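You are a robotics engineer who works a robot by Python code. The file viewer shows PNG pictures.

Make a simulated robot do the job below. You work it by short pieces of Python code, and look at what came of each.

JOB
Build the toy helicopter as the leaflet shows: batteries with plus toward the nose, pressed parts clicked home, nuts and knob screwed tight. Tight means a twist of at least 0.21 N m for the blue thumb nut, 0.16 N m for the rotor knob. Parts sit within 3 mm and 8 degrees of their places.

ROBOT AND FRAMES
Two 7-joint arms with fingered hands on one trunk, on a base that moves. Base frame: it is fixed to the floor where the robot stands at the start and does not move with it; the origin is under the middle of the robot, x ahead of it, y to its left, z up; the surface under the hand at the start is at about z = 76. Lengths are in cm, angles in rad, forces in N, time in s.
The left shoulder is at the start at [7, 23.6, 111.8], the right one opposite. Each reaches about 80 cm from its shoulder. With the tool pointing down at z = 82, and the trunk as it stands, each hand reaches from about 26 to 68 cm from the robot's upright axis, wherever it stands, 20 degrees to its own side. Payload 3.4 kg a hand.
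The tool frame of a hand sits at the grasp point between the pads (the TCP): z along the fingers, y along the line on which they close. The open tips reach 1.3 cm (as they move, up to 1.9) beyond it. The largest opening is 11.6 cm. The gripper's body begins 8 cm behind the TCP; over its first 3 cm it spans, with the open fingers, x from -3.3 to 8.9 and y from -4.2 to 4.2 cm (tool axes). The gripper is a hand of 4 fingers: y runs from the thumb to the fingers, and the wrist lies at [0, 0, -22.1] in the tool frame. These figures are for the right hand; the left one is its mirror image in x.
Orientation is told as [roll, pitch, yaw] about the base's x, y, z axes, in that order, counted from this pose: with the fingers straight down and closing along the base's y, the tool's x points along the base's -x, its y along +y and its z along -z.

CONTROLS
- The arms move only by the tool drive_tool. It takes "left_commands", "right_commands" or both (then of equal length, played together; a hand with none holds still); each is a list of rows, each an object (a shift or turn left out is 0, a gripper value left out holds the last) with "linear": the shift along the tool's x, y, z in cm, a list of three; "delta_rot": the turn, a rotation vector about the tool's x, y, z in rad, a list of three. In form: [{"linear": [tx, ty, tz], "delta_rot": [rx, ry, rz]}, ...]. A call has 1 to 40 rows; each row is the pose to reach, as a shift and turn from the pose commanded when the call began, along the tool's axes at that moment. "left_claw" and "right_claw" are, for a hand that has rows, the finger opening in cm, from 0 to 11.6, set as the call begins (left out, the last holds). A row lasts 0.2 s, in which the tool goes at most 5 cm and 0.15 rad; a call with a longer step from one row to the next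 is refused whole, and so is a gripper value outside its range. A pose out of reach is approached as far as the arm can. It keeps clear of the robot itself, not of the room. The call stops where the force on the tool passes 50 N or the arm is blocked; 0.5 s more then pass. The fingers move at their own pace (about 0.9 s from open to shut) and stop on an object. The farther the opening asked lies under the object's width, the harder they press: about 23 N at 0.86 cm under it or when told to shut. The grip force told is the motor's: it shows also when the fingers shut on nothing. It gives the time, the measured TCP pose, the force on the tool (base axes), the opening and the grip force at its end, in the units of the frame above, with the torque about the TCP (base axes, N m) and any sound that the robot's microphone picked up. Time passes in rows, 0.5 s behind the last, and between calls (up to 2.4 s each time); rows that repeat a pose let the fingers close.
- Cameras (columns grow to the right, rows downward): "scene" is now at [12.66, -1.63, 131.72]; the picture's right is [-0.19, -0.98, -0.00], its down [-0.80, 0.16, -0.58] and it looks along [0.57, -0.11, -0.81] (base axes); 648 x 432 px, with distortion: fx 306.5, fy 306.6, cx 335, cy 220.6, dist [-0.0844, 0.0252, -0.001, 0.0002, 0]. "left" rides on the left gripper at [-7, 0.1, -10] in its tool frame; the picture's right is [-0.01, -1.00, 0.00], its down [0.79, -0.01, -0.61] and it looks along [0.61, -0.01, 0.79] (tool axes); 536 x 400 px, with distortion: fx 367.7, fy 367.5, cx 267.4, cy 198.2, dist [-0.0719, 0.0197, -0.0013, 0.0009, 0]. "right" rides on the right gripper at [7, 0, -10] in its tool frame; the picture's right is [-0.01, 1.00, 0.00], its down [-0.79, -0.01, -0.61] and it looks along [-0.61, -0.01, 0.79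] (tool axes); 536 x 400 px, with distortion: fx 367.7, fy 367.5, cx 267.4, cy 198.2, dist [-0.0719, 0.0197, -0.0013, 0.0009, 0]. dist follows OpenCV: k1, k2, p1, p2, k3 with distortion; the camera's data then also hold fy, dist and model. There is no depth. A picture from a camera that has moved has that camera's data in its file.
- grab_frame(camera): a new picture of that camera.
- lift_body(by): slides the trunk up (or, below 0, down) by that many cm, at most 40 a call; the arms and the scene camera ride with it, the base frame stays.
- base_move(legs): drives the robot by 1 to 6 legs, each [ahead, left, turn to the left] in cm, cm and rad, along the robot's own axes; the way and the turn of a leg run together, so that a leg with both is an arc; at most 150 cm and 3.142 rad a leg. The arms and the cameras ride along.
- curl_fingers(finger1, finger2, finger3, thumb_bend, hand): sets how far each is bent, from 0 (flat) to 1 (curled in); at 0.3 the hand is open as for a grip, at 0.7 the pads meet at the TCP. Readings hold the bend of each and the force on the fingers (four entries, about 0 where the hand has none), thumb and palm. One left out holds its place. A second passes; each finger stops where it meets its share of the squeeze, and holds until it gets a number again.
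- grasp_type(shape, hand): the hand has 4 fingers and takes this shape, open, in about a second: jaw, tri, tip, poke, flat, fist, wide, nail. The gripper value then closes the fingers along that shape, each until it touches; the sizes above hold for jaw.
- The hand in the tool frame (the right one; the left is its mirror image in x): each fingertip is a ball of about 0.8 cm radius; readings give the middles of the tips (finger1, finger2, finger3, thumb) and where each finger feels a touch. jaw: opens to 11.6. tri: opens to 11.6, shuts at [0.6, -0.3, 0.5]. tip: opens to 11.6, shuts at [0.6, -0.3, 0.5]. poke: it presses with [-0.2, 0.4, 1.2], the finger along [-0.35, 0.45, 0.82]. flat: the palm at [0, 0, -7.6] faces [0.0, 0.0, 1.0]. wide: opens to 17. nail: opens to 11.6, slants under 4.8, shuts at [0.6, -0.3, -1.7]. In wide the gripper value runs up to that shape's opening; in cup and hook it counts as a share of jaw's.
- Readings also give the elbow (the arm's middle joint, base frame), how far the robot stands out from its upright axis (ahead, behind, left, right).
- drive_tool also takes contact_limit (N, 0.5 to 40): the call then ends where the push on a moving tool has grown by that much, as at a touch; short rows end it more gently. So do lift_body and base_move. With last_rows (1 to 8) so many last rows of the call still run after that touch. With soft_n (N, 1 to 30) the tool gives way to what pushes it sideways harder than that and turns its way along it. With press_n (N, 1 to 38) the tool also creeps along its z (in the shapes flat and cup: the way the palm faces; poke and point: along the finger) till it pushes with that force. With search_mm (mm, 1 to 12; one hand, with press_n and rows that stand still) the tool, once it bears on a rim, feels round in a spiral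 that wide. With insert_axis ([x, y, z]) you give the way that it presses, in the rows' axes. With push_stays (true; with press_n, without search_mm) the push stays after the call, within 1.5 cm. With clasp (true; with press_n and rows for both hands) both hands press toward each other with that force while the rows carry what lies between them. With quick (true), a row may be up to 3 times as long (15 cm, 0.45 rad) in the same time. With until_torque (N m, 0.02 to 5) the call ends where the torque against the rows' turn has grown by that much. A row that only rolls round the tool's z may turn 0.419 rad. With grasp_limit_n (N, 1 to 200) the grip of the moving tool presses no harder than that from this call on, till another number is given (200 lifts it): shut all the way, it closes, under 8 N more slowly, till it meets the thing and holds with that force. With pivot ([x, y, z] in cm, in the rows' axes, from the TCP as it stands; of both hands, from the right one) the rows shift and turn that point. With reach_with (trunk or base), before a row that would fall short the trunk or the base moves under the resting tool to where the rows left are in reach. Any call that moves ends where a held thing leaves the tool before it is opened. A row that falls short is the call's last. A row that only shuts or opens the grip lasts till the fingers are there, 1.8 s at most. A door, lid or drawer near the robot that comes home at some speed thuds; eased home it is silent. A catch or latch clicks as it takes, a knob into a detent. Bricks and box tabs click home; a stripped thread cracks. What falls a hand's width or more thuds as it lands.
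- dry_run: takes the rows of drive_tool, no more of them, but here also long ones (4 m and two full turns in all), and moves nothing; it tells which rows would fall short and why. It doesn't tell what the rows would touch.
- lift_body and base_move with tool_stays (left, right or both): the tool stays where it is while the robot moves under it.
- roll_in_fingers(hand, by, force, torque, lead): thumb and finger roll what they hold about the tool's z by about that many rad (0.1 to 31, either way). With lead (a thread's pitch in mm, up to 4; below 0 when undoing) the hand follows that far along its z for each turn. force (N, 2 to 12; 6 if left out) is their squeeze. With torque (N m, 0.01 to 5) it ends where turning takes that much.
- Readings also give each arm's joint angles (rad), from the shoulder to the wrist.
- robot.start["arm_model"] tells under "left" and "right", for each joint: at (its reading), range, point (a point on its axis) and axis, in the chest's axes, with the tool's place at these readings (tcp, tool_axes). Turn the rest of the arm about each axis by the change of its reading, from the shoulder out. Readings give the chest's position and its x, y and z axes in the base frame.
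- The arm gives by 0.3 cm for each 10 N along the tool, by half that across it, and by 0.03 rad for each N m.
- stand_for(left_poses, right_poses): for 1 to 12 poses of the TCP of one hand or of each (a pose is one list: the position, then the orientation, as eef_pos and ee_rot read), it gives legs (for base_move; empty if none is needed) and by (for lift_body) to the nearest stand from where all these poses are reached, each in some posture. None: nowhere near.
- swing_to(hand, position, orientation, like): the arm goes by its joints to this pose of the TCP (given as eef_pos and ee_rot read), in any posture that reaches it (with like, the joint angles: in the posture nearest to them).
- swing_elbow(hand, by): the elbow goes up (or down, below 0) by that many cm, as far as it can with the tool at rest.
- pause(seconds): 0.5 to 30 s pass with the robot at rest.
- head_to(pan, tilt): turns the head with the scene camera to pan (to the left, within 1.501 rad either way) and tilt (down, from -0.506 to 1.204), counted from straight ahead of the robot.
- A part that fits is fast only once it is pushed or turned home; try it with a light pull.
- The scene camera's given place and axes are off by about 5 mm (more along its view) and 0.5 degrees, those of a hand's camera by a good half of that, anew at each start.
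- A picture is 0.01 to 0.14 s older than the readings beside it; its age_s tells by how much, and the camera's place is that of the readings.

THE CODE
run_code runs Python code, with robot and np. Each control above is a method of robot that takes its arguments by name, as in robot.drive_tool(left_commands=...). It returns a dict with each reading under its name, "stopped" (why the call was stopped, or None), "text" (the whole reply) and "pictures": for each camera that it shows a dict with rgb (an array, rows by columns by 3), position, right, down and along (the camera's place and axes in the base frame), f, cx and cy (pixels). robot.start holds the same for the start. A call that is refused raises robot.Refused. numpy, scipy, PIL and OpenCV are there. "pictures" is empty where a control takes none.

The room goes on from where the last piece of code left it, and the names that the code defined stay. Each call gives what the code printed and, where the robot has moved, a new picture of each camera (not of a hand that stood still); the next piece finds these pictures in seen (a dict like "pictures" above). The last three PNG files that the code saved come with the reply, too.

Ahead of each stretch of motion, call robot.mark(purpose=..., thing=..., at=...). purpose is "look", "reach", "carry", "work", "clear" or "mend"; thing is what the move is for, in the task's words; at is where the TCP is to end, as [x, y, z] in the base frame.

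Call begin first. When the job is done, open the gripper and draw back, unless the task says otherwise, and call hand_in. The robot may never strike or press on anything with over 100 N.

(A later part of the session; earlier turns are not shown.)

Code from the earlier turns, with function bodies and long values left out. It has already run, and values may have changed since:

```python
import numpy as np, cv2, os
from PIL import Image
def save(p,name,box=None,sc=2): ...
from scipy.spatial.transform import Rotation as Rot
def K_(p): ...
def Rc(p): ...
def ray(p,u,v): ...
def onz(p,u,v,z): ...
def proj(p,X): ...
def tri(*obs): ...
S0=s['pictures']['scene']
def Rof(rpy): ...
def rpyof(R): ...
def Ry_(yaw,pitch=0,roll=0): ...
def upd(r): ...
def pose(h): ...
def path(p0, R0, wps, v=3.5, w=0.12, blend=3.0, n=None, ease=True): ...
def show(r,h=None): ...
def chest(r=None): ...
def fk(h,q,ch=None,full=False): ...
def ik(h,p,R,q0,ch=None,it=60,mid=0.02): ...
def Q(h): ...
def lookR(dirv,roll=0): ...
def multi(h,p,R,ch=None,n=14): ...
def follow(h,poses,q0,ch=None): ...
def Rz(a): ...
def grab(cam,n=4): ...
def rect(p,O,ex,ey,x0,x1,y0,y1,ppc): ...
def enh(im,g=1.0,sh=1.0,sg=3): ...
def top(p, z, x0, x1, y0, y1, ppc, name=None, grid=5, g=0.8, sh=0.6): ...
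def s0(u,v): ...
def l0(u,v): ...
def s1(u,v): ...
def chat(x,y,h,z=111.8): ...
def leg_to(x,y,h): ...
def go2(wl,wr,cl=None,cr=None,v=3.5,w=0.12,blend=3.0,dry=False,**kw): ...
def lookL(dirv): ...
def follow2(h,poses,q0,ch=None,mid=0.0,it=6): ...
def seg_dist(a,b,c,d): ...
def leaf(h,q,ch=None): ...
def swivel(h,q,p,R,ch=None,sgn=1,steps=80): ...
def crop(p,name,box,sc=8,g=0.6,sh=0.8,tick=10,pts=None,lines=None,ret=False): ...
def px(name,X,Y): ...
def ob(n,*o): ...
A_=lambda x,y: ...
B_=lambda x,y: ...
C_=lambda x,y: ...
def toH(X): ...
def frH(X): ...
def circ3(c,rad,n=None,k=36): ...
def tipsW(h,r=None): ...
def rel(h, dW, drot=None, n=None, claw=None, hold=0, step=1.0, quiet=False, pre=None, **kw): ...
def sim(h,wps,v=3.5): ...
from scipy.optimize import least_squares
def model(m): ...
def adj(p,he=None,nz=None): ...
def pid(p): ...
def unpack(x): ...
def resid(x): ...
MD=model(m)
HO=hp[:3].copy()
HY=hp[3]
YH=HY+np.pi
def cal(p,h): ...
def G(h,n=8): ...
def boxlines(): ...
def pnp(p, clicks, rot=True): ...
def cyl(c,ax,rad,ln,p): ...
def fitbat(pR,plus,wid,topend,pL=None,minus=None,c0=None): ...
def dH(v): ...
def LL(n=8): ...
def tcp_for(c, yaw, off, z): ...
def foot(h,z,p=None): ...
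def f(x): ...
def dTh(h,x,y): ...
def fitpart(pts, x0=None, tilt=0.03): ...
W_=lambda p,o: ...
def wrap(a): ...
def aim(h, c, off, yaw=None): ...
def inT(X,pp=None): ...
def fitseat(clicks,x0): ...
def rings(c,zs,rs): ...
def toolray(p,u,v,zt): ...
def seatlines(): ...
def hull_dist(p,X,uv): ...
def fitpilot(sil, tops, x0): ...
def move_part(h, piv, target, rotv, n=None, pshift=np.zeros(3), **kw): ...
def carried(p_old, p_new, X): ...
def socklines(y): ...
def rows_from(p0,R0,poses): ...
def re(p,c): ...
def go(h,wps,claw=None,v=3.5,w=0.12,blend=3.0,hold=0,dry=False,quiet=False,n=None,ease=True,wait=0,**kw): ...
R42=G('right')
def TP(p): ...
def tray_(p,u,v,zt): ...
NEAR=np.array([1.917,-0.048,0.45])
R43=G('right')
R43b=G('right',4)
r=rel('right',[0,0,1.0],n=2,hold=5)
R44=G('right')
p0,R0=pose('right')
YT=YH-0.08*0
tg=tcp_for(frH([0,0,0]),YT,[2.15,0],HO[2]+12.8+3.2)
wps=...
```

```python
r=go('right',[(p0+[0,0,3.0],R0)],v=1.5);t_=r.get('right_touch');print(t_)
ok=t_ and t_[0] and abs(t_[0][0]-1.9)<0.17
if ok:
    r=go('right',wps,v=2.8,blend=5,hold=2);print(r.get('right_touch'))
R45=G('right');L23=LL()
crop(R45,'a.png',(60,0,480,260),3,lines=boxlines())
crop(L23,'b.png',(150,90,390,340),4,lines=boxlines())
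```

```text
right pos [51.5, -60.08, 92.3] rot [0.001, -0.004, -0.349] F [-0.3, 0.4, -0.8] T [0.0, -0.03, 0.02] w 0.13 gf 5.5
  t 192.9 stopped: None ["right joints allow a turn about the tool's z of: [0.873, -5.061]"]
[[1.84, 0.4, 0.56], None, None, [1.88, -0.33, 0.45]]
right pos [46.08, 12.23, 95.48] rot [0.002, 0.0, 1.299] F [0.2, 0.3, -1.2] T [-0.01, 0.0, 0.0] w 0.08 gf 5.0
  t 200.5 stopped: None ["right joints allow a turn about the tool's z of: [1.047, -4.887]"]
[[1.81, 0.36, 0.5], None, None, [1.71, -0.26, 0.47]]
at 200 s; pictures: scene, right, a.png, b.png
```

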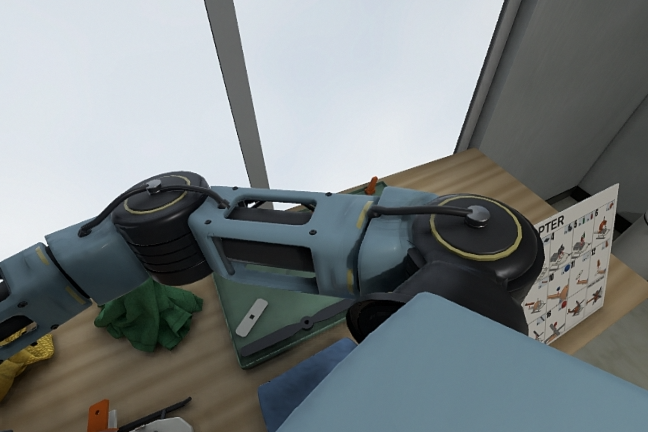

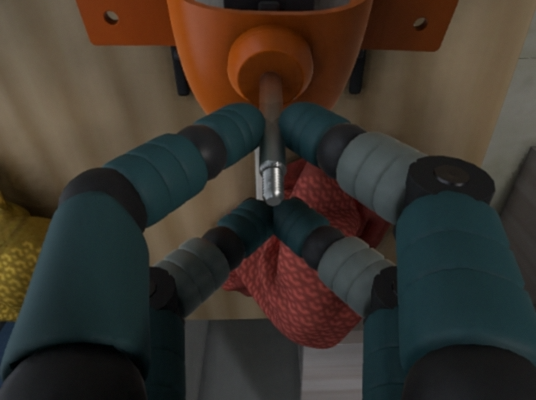

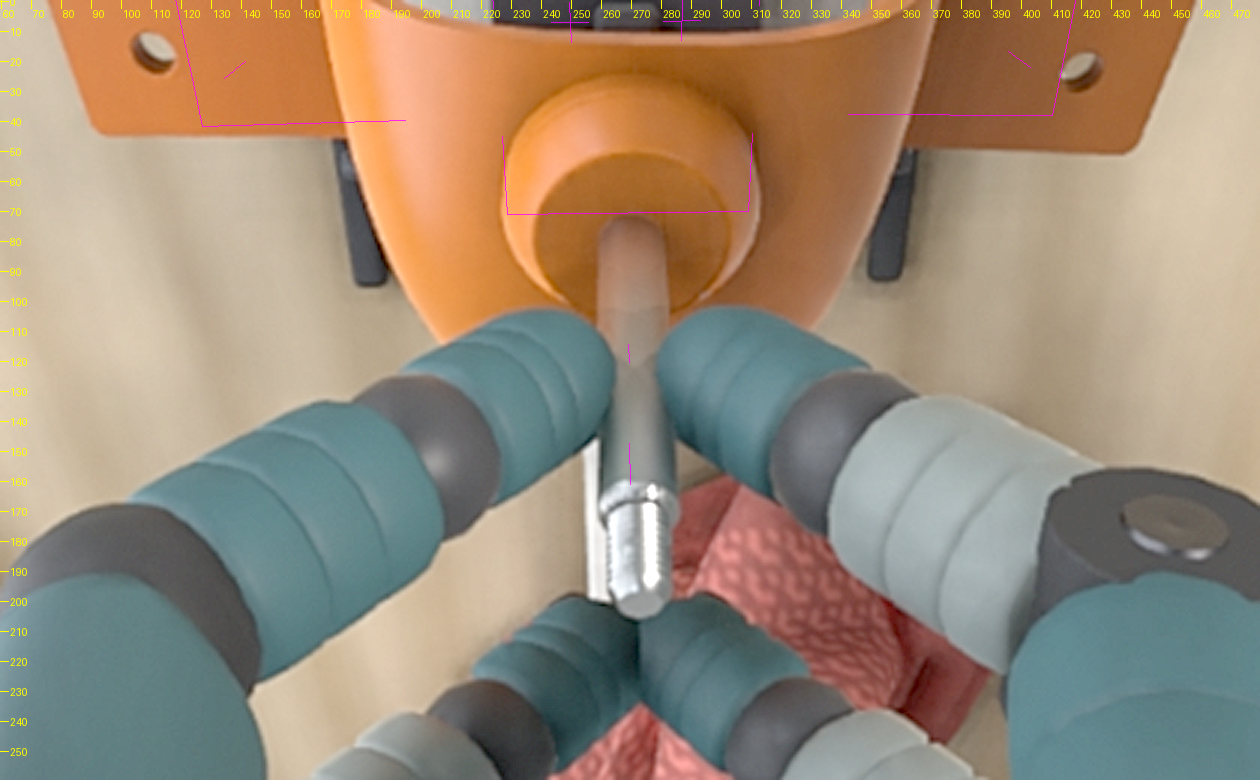

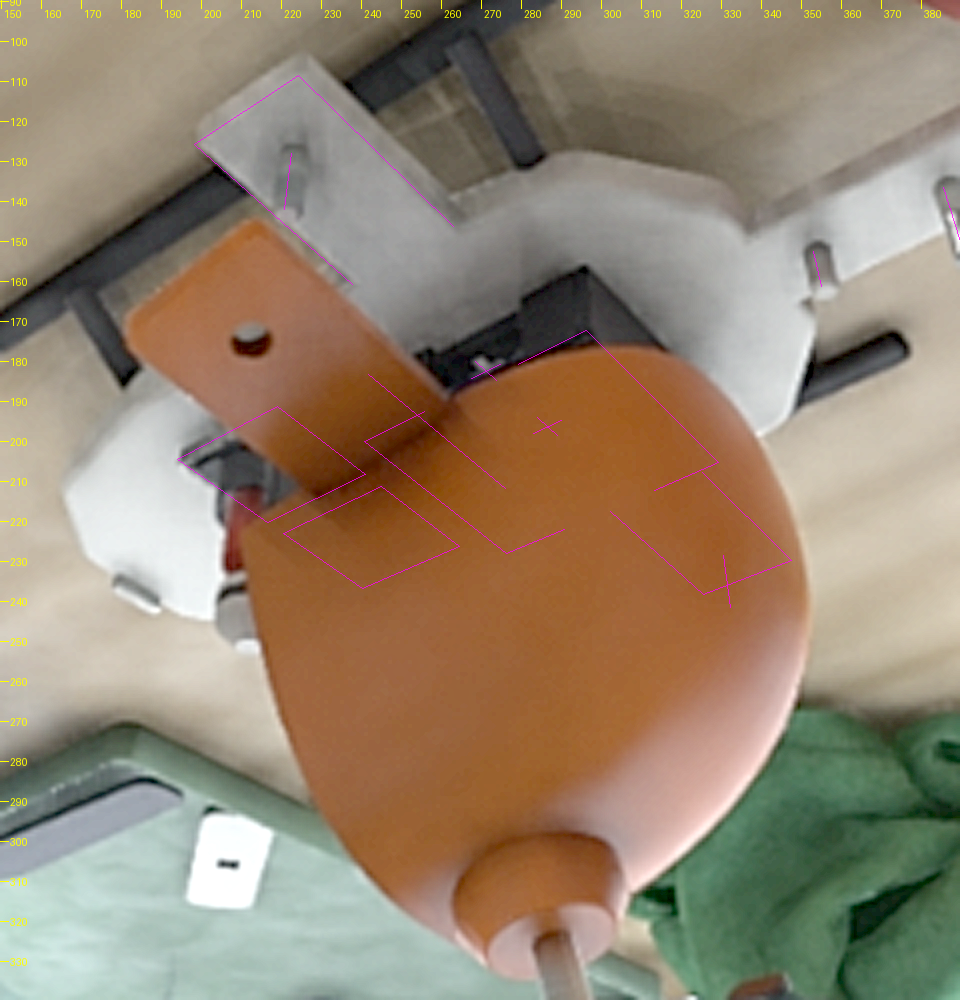

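```python
crop(L23,'b.png',(170,95,290,215),9,sh=0.5)
crop(R45,'a.png',(70,0,470,110),3.5,sh=0.5)
crop(R42,'c.png',(70,20,470,130),3.5,sh=0.5)
print(MD)
```

```text
{'plusL': array([0.649, 1.196, 0.095]), 'minusL': array([-0.649,  1.196,  0.095]), 'box_top_rearL': array([-2.889,  2.632,  1.98 ]), 'box_bot_rearL': array([-2.889,  2.632,  0.   ]), 'box_top_frontL': array([2.889, 2.632, 1.98 ]), 'box_bot_frontL': array([2.889, 2.632, 0.   ]), 'box_top_cutrearL': array([-1.227,  2.632,  1.98 ]), 'box_bot_cutrearL': array([-1.227,  2.632,  0.   ]), 'box_top_cutfrontL': array([1.227, 2.632, 1.98 ]), 'box_bot_cutfrontL': array([1.227, 2.632, 0.   ]), 'wL_rear': array([-1.336,  9.679,  0.   ]), 'wL_front': array([1.336, 9.679, 0.   ]), 'studL_base': array([0.   , 8.404, 0.143]), 'studL_top': array([0.   , 8.404, 1.631]), 'sL_rearout': array([4.932, 3.409, 0.43 ]), 'sL_rearin': array([4.932, 0.289, 0.43 ]), 'sL_frontout': array([8.158, 3.409, 0.43 ]), 'sL_frontin': array([8.158, 0.289, 0.43 ]), 'tabL': array([5.61 , 4.924, 0.463]), 'skidL_tip': array([13.55 ,  7.01 , -1.932]), 'skidL_rear': array([-6.281,  7.01 , -3.08 ]), 'tail_L': array([-16.363,   1.237,   0.   ]), 'plusR': array([ 0.649, -1.196,  0.095]), 'minusR': array([-0.649, -1.196,  0.095]), 'box_top_rearR': array([-2.889, -2.632,  1.98 ]), 'box_bot_rearR': array([-2.889, -2.632,  0.   ]), 'box_top_frontR': array([ 2.889, -2.632,  1.98 ]), 'box_bot_frontR': array([ 2.889, -2.632,  0.   ]), 'box_top_cutrearR': array([-1.227, -2.632,  1.98 ]), 'box_bot_cutrearR': array([-1.227, -2.632,  0.   ]), 'box_top_cutfrontR': array([ 1.227, -2.632,  1.98 ]), 'box_bot_cutfrontR': array([ 1.227, -2.632,  0.   ]), 'wR_rear': array([-1.336, -9.679,  0.   ]), 'wR_front': array([ 1.336, -9.679,  0.   ]), 'studR_base': array([ 0.   , -8.404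,  0.143]), 'studR_top': array([ 0.   , -8.404,  1.631]), 'sR_rearout': array([ 4.932, -3.409,  0.43 ]), 'sR_rearin': array([ 4.932, -0.289,  0.43 ]), 'sR_frontout': array([ 8.158, -3.409,  0.43 ]), 'sR_frontin': array([ 8.158, -0.289,  0.43 ]), 'tabR': array([ 5.61 , -4.924,  0.463]), 'skidR_tip': array([13.55 , -7.01 , -1.932]), 'skidR_rear': array([-6.281, -7.01 , -3.08 ]), 'tail_R': array([-16.363,  -1.237,   0.   ]), 'studT_base': array([-9.774,  0.   ,  0.143]), 'studT_top': array([-9.774,  0.   ,  2.101]), 'pin_base': array([-6.897,  0.   ,  0.143]), 'pin_top': array([-6.897,  0.   ,  1.061]), 'tabN': array([13.387,  0.   ,  0.463])}
at 200 s; pictures: b.png, a.png, c.png
```

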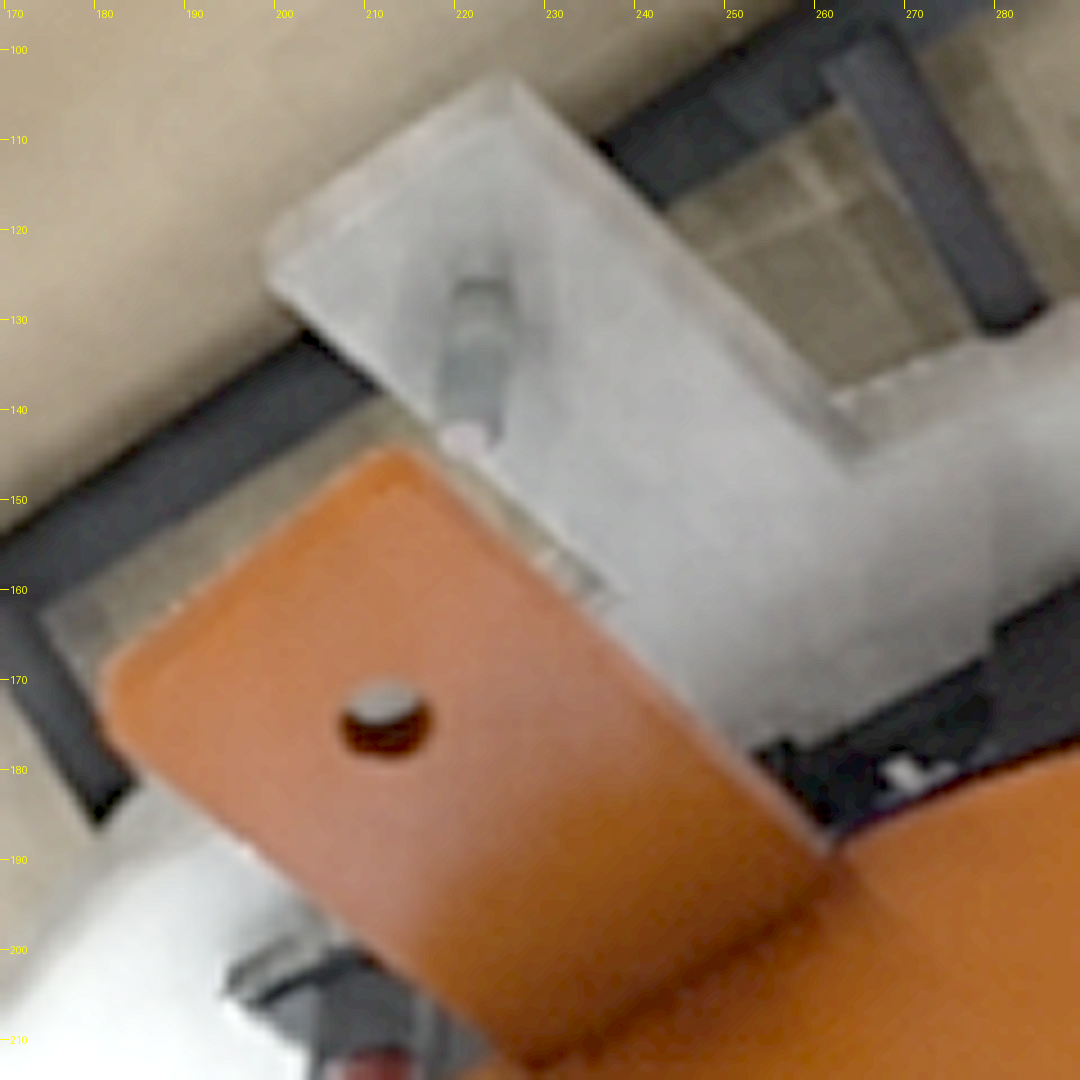

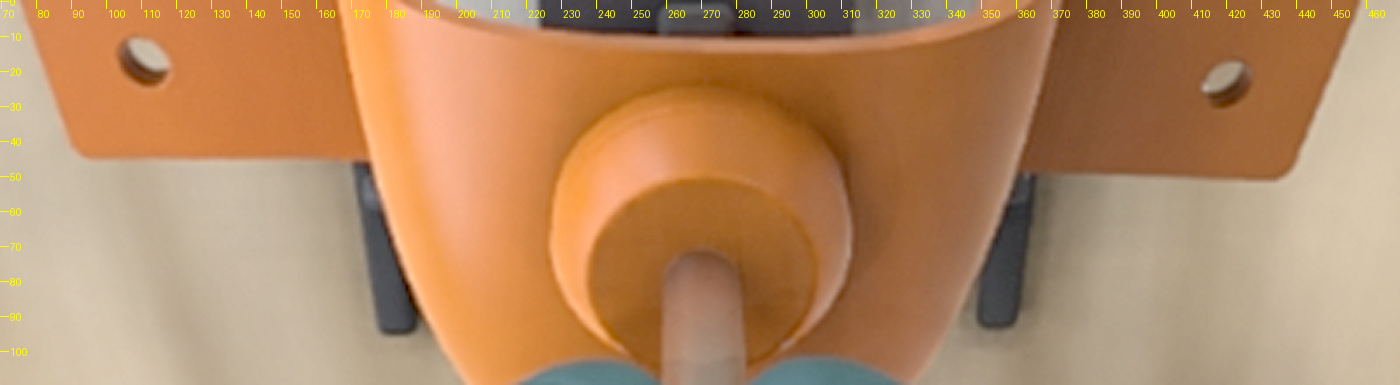

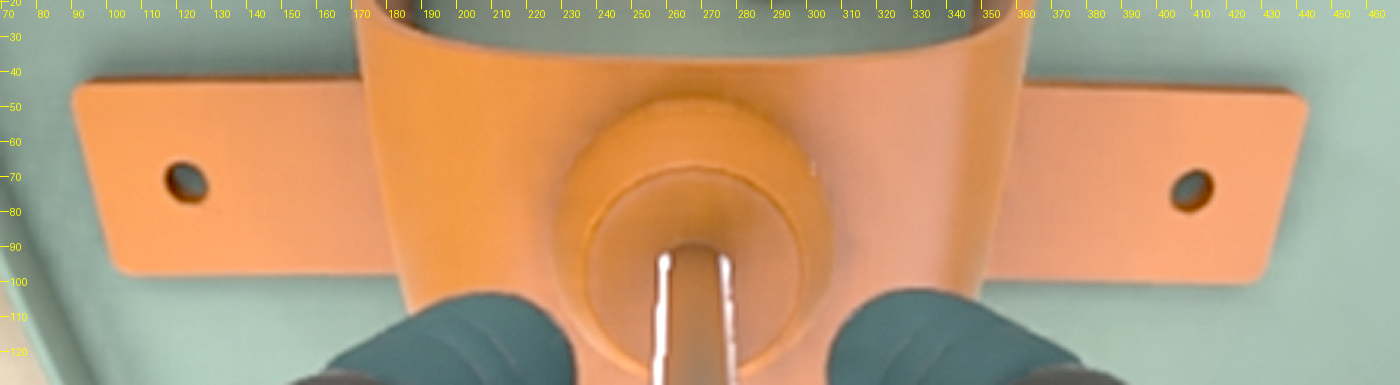

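```python
def shp(m):
    a,zc,zt,w,l=m
    return dict(hL=[0,8.404,0],hR=[0,-8.404,0],col=[a,0,zc],top=[a,0,zt],rL=[-w,l,0],fL=[w,l,0],rR=[-w,-l,0],fR=[w,-l,0])
def SX(x,P): return np.array(x[:3])+Rot.from_euler('xyz',x[3:6]).apply(P)
o42=[('hL',C_(186,182)),('hR',C_(1192,191)),('rL',C_(116,274)),('fL',C_(69,86)),('rR',C_(1263,285)),('fR',C_(1312,96)),('col',C_(695,272)),('top',(R42,268.4,182.1))]
oR=[('hL',A_(144,61)),('hR',A_(1226,84)),('rL',A_(76,158)),('rR',A_(1293,181)),('col',A_(703,279)),('top',(R45,273,199))]
oL=[('hR',B_(386,720)),('col',(L23,287.6,324.6))]
cR=[('skidL_rear',A_(399,334)),('skidR_rear',A_(997,328))]
cL=[('studR_top',B_(468,436)),('studR_base',B_(482,300)),('pin_top',(L23,355.6,162.1)),('box_bot_rearR',(L23,296.0,156.3))]
SG=np.array([.15,.15,.15,.003,.003,.004])
def fitshell(oR,oL,cR,cL,m=None,x0=None):
    pR=oR[0][1][0];pL=oL[0][1][0]
    def f(z):
        x=z[:6];qR=adj(pR,None,z[6:12]);qL=adj(pL,None,z[12:18]);mm=m if m is not None else z[18:23];S=shp(mm);res=[]
        for q,o,c in ((qR,oR,cR),(qL,oL,cL)):
            res+=[(proj(q,frH(SX(x,S[k] if isinstance(k,str) else k)))-cl[1:])/(0.5 if k in('hL','hR') else 1.0) for k,cl in o]
            res+=[(proj(q,frH(MD[k] if isinstance(k,str) else k))-cl[1:])/(2.0 if 'skid' in k else 0.5) for k,cl in c]
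        res+=[z[6:12]/SG,z[12:18]/SG]
        if m is None:
            x2=np.r_[z[23:26],0,0,z[26]];q2=adj(R42,None,np.r_[0,0,0,z[27:29],0])
            res+=[(proj(q2,SX(x2,S[k]))-cl[1:])/0.7 for k,cl in o42]+[z[27:29]/0.004,(mm[:3]-[1.56,7.95,13.5])/0.15]
        return np.concatenate(res)
    z0=np.r_[x0 if x0 is not None else [0,0,4.5,0,-0.22,0],np.zeros(12)]
    if m is None: z0=np.r_[z0,1.56,7.95,13.5,1.7,10.3,51.05,-60,76.9,2.77,0,0]
    s_=least_squares(f,z0);print('pose',s_.x[:6],'camR',s_.x[6:12],'camL',s_.x[12:18],s_.x[18:],'\nres',s_.fun.round(1))
    return s_.x
z=fitshell(oR,oL,cR,cL);MS=z[18:23]
for k in ('hL','hR'):print(k,SX(z[:6],np.array(shp(MS)[k])-[0,0,0.42]))
print('pinch',toH(TP(adj(R45,None,z[6:12]))[0]+TP(R45)[1]@np.array([1.7,-0.05,0.5])))
```

```text
pose [ 0.863  0.082  4.662  0.012 -0.265 -0.037] camR [-0.009  0.002 -0.09  -0.001  0.001  0.   ] camL [-0.046 -0.064 -0.044 -0.     0.001  0.002] [  1.609   7.941  13.499   1.595  10.023  51.068 -60.077  77.006   2.773  -0.002   0.001] 
res [ 0.5  0.2  0.5 -0.  -0.2 -0.2 -1.3 -0.2 -0.3 -0.6  0.   0.5 -0.1 -0.4 -0.2 -0.6  0.3  0.2 -0.9 -0.1 -0.3 -1.5 -0.1  3.   0.6 -0.2 -0.2 -1.6 -0.1  0.  -0.6
 -0.5  0.2  0.1 -0.3 -0.4 -0.3 -0.   0.4  0.4  0.5  0.2  0.2  0.1 -0.2  0.  -0.5 -0.3 -0.5 -0.6  0.5  0.2 -0.5  1.   0.3 -0.5 -0.4  0.2  0.3 -0.1 -0. ]
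hL [1.258 8.482 4.356]
hR [ 0.688 -8.315  4.158]
pinch [-0.475  0.043 15.442]
at 200 s; pictures: none, as the robot has not moved
```

```python
hb=frH(SX(z[:6],[0,0,-0.42]));rv=Rz(HY)@np.array([-0.011,0,0.034])
r=move_part('right',hb,frH([0,0,1.92]),rv,n=4);print(r.get('right_touch'))
R46=G('right');L24=LL()
crop(L24,'b.png',(170,95,290,215),9,sh=0.5)
crop(R46,'a.png',(70,0,470,230),3.5,sh=0.5)
crop(L24,'c.png',(240,130,400,340),5,sh=0.5)
```

```text
right pos [46.37, 13.15, 92.95] rot [0.011, 0.003, 1.331] F [0.7, -0.8, -0.8] T [0.04, -0.01, -0.02] w 0.08 gf 4.6
  t 201.6 stopped: None ["right joints allow a turn about the tool's z of: [1.047, -4.887]"]
[[1.83, 0.47, 0.44], None, None, [1.71, -0.28, 0.51]]
at 202 s; pictures: scene, right, b.png, a.png, c.png
```

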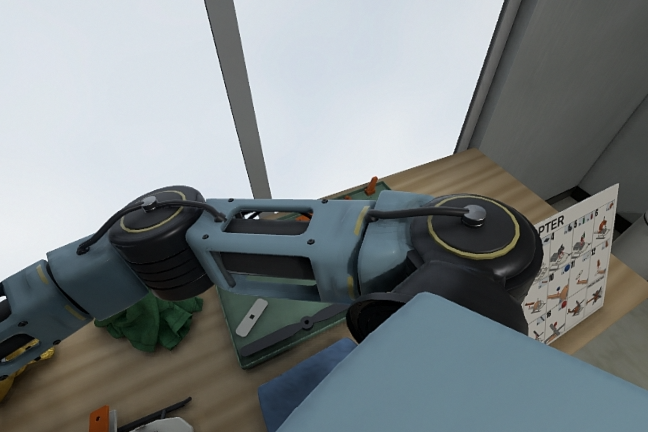

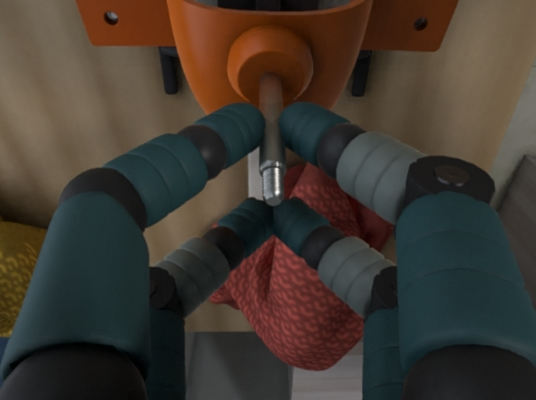

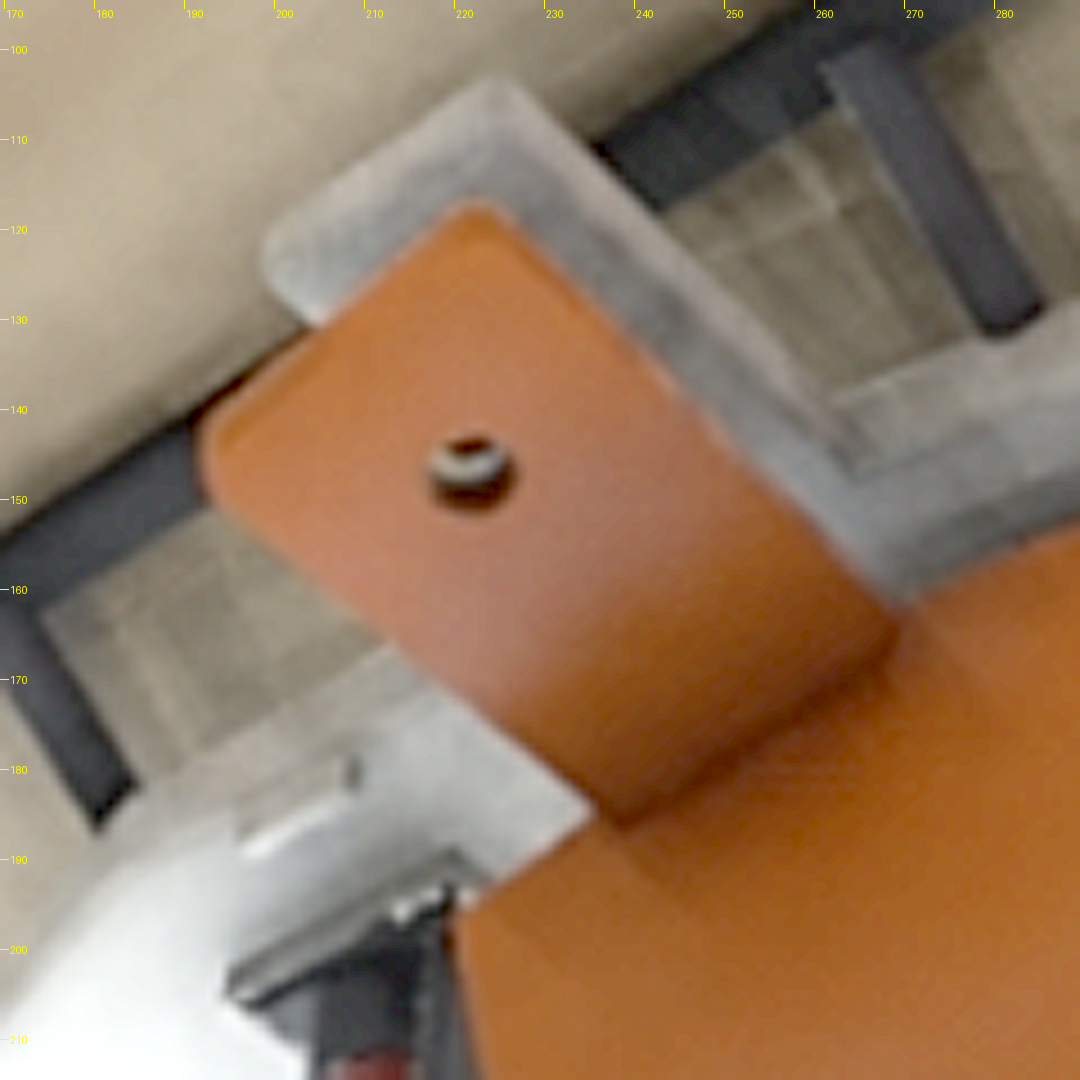

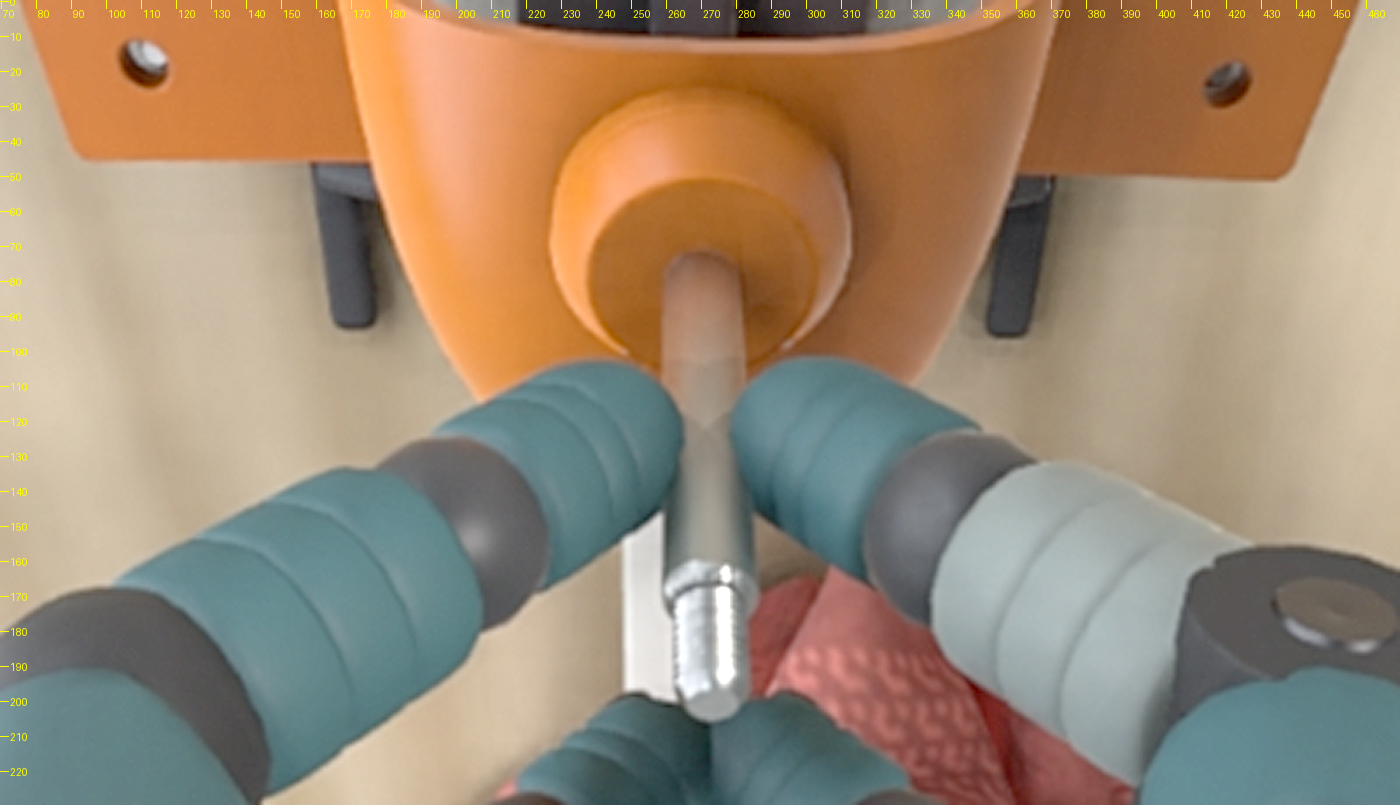

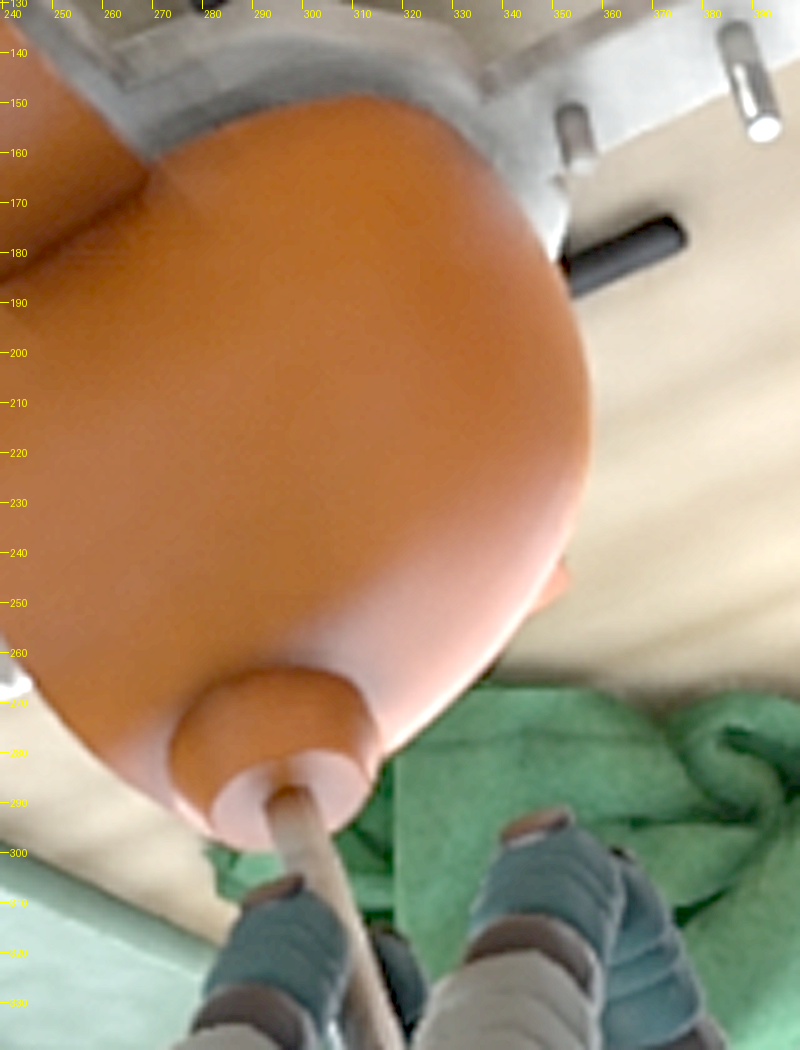

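```python
oR=[('hL',A_(144,62)),('hR',A_(1227,84)),('rL',A_(76,160)),('rR',A_(1293,181)),('col',A_(703,280)),('top',A_(711,698))]
oL=[('hR',B_(473,476)),('col',C_(290,800))]
cR=[('skidL_rear',A_(354,327)),('skidR_rear',A_(1007,336))]
cL=[('studR_top',(L24,)+B_(467,437)[1:]),('studR_base',(L24,)+B_(481,301)[1:]),('pin_top',C_(580,160)),('studT_top',C_(763,128))]
z=fitshell(oR,oL,cR,cL,m=MS,x0=[0,0,2.3,0,-.26,0])
for k in ('hL','hR'):print(k,SX(z[:6],np.array(shp(MS)[k])-[0,0,0.42]))
q=adj(R46,None,z[6:12])
Ls=[circ3(frH([0,s*8.404,1.63]),0.25) for s in (1,-1)]
I1=crop(q,None,(95,2,127,34),16,sh=0.4,lines=Ls,ret=True);I2=crop(q,None,(404,8,436,40),16,sh=0.4,lines=Ls,ret=True)
I3=crop(q,None,(95,2,127,34),16,sh=0.4,ret=True);I4=crop(q,None,(404,8,436,40),16,sh=0.4,ret=True)
Image.fromarray(np.vstack([np.hstack([I1,I2]),np.hstack([I3,I4])])).save('d.png')
```

```text
pose [-0.097  0.05   2.284  0.003 -0.267 -0.003] camR [-0.068 -0.044  0.003 -0.001  0.001  0.001] camL [-0.044 -0.04  -0.042 -0.001  0.     0.001] [] 
res [ 0.3  0.3  0.4  0.  -0.3 -0.4 -0.9 -0.1 -0.4 -0.9  0.1  0.6  0.5 -0.6  0.2 -0.5  0.2  0.1 -0.7 -0.3 -0.2 -2.  -0.1  2.4  0.5  0.1  0.  -0.4 -0.5 -0.3  0.
 -0.4  0.5  0.2 -0.3 -0.3 -0.3 -0.2  0.1  0.1]
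hL [0.028 8.455 1.906]
hR [-0.    -8.353  1.85 ]
at 202 s; pictures: d.png
```

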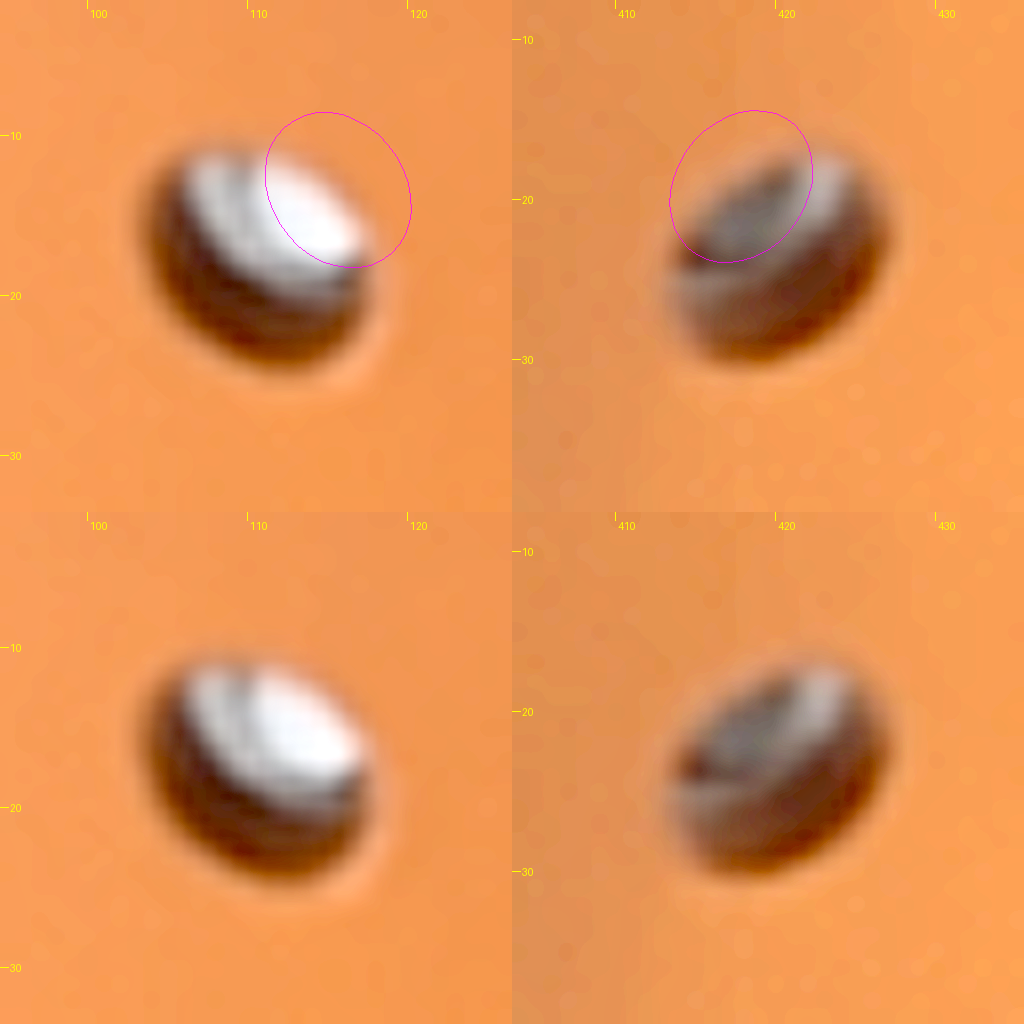

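```python
th0=0.267;Lt=5.4
def pin(th,hz): return np.array([1.6*np.cos(th)-11.2*np.sin(th),0,hz+1.6*np.sin(th)+11.2*np.cos(th)])
P0=pin(th0,1.88);ds=[pin(th0,1.6)-P0,pin(th0,1.36)-P0]+[pin(t,Lt*np.sin(t)-0.02)-P0 for t in (0.235,0.19,0.14,0.09,0.04,0.0)]
p0,R0=pose('right')
rows=[dict(linear=list(map(float,R0.T@(Rz(HY)@(d+[0,-0.04,0]))))) for d in ds];print(np.array(ds).round(2))
r=upd(robot.drive_tool(right_commands=rows,contact_limit=5));show(r,'right');print(r.get('right_touch'))
R47=G('right');L25=LL()
crop(L25,'b.png',(170,90,400,330),4,sh=0.5)
crop(R47,'a.png',(70,0,470,230),3,sh=0.5)
```

```text
[[ 0.    0.   -0.28]
 [ 0.    0.   -0.52]
 [ 0.36  0.   -0.6 ]
 [ 0.87  0.   -0.8 ]
 [ 1.43  0.   -1.06]
 [ 2.    0.   -1.34]
 [ 2.56  0.   -1.65]
 [ 3.01  0.   -1.93]]
right pos [45.49, 10.15, 91.18] rot [0.009, 0.002, 1.331] F [0.2, 0.1, 1.6] T [0.02, -0.02, -0.02] w 0.13 gf 5.3
  t 203.9 stopped: None ["right joints allow a turn about the tool's z of: [1.047, -4.887]"]
[[1.85, 0.4, 0.56], None, None, [1.72, -0.32, 0.48]]
at 204 s; pictures: scene, right, b.png, a.png
```

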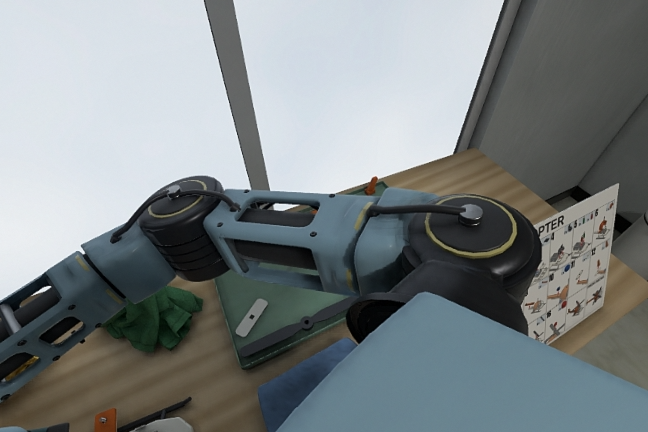

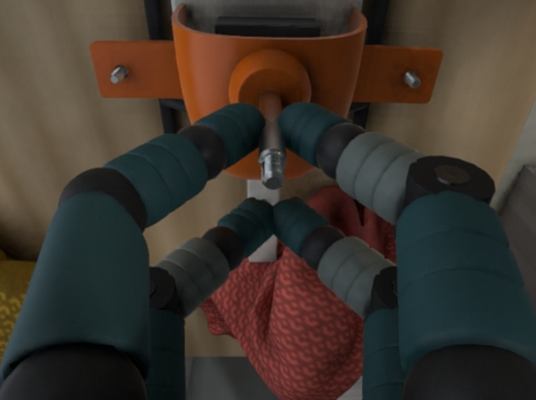

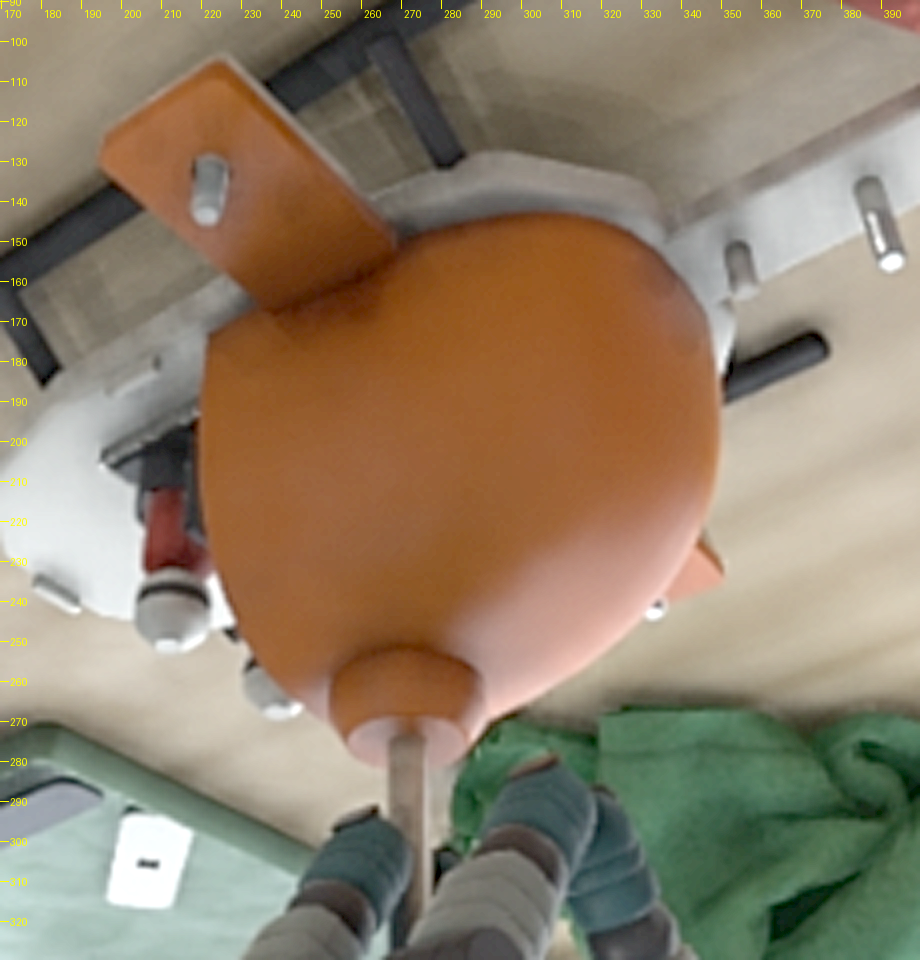

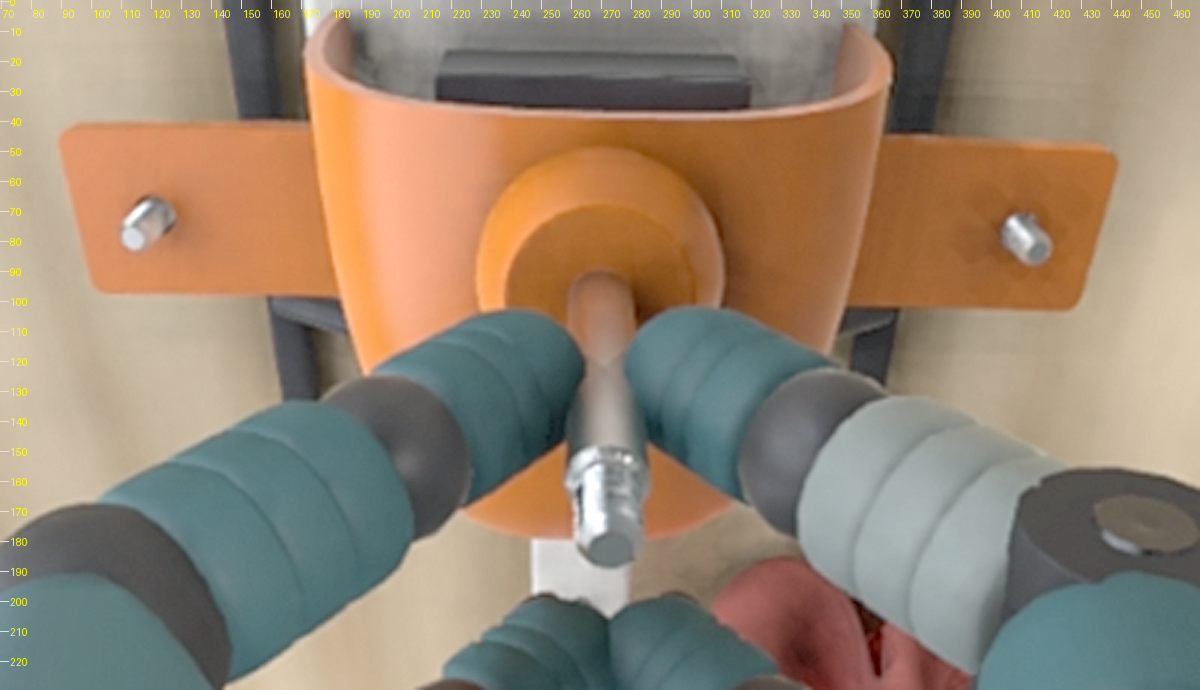

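```python
cands=[]
for n,p in list(globals().items()):
    if isinstance(p,dict) and 'rgb' in p and 'position' in p and n[0] in 'RLS':
        X=np.array([50,28,80.]);dd=(X-p['position'])@p['along']
        if dd>5:
            uv=proj(p,X)
            if 0<uv[0]<p['rgb'].shape[1] and 0<uv[1]<p['rgb'].shape[0] and dd/np.linalg.norm(X-p['position'])>0.6: cands.append(n);print(n,p['position'].round(0),uv.round(0),round(dd),p['rgb'][int(uv[1]),int(uv[0])])
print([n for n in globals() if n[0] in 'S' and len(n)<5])
```

```text
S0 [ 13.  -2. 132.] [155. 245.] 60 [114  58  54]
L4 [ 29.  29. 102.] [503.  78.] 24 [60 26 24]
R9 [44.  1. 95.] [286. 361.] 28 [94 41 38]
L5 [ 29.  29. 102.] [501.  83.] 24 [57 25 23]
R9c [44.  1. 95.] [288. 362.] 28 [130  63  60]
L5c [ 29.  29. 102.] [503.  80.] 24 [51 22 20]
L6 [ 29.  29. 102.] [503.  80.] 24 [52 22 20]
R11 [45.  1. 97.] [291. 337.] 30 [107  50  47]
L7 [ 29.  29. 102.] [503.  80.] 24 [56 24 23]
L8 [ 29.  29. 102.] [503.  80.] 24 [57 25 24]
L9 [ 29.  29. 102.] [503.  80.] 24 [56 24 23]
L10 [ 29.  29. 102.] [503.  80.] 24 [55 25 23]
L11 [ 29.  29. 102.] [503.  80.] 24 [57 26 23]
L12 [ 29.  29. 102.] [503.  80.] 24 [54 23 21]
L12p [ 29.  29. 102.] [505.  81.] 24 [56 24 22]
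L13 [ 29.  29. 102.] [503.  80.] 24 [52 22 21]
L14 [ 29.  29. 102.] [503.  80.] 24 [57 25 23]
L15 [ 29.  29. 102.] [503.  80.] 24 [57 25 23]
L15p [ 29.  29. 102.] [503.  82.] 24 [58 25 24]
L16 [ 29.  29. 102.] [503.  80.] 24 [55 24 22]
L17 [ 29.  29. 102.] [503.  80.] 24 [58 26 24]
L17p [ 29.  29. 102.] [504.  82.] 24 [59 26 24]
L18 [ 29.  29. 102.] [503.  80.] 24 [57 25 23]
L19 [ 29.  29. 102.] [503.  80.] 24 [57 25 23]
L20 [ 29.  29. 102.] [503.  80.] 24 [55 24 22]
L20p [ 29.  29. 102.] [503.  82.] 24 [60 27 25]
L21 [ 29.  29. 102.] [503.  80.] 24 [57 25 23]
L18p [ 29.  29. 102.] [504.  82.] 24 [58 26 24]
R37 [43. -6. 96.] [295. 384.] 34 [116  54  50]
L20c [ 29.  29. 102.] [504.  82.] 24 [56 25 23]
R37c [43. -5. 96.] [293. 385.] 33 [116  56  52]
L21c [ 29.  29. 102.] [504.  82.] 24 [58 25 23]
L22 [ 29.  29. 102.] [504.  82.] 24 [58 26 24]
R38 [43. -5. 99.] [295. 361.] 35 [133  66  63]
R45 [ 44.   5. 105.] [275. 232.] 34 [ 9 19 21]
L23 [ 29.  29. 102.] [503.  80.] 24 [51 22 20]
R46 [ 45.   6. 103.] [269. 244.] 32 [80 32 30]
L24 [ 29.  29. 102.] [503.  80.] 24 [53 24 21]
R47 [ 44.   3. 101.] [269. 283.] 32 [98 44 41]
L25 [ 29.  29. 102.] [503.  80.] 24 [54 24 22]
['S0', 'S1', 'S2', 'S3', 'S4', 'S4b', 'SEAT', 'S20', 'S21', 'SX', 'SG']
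at 204 s; pictures: none, as the robot has not moved
```

```python
tl=[np.array([frH([x,y,0]) for x,y in [(-5.5,1.24),(-16.36,1.24),(-16.36,-1.24),(-5.5,-1.24)]]),(np.array([frH([x,y,0]) for x,y in [(-16.36,1.1),(-23.5,1.1),(-23.5,-1.1),(-16.36,-1.1)]]),(0,255,255,255))]
crop(L25,'a.png',(336,0,536,220),5,lines=tl,g=0.5)
crop(R47,'b.png',(170,160,420,400),4,lines=tl,g=0.5)
crop(S0,'c.png',(100,190,250,320),7,lines=tl,g=0.6)
```

```text
at 204 s; pictures: a.png, b.png, c.png
```

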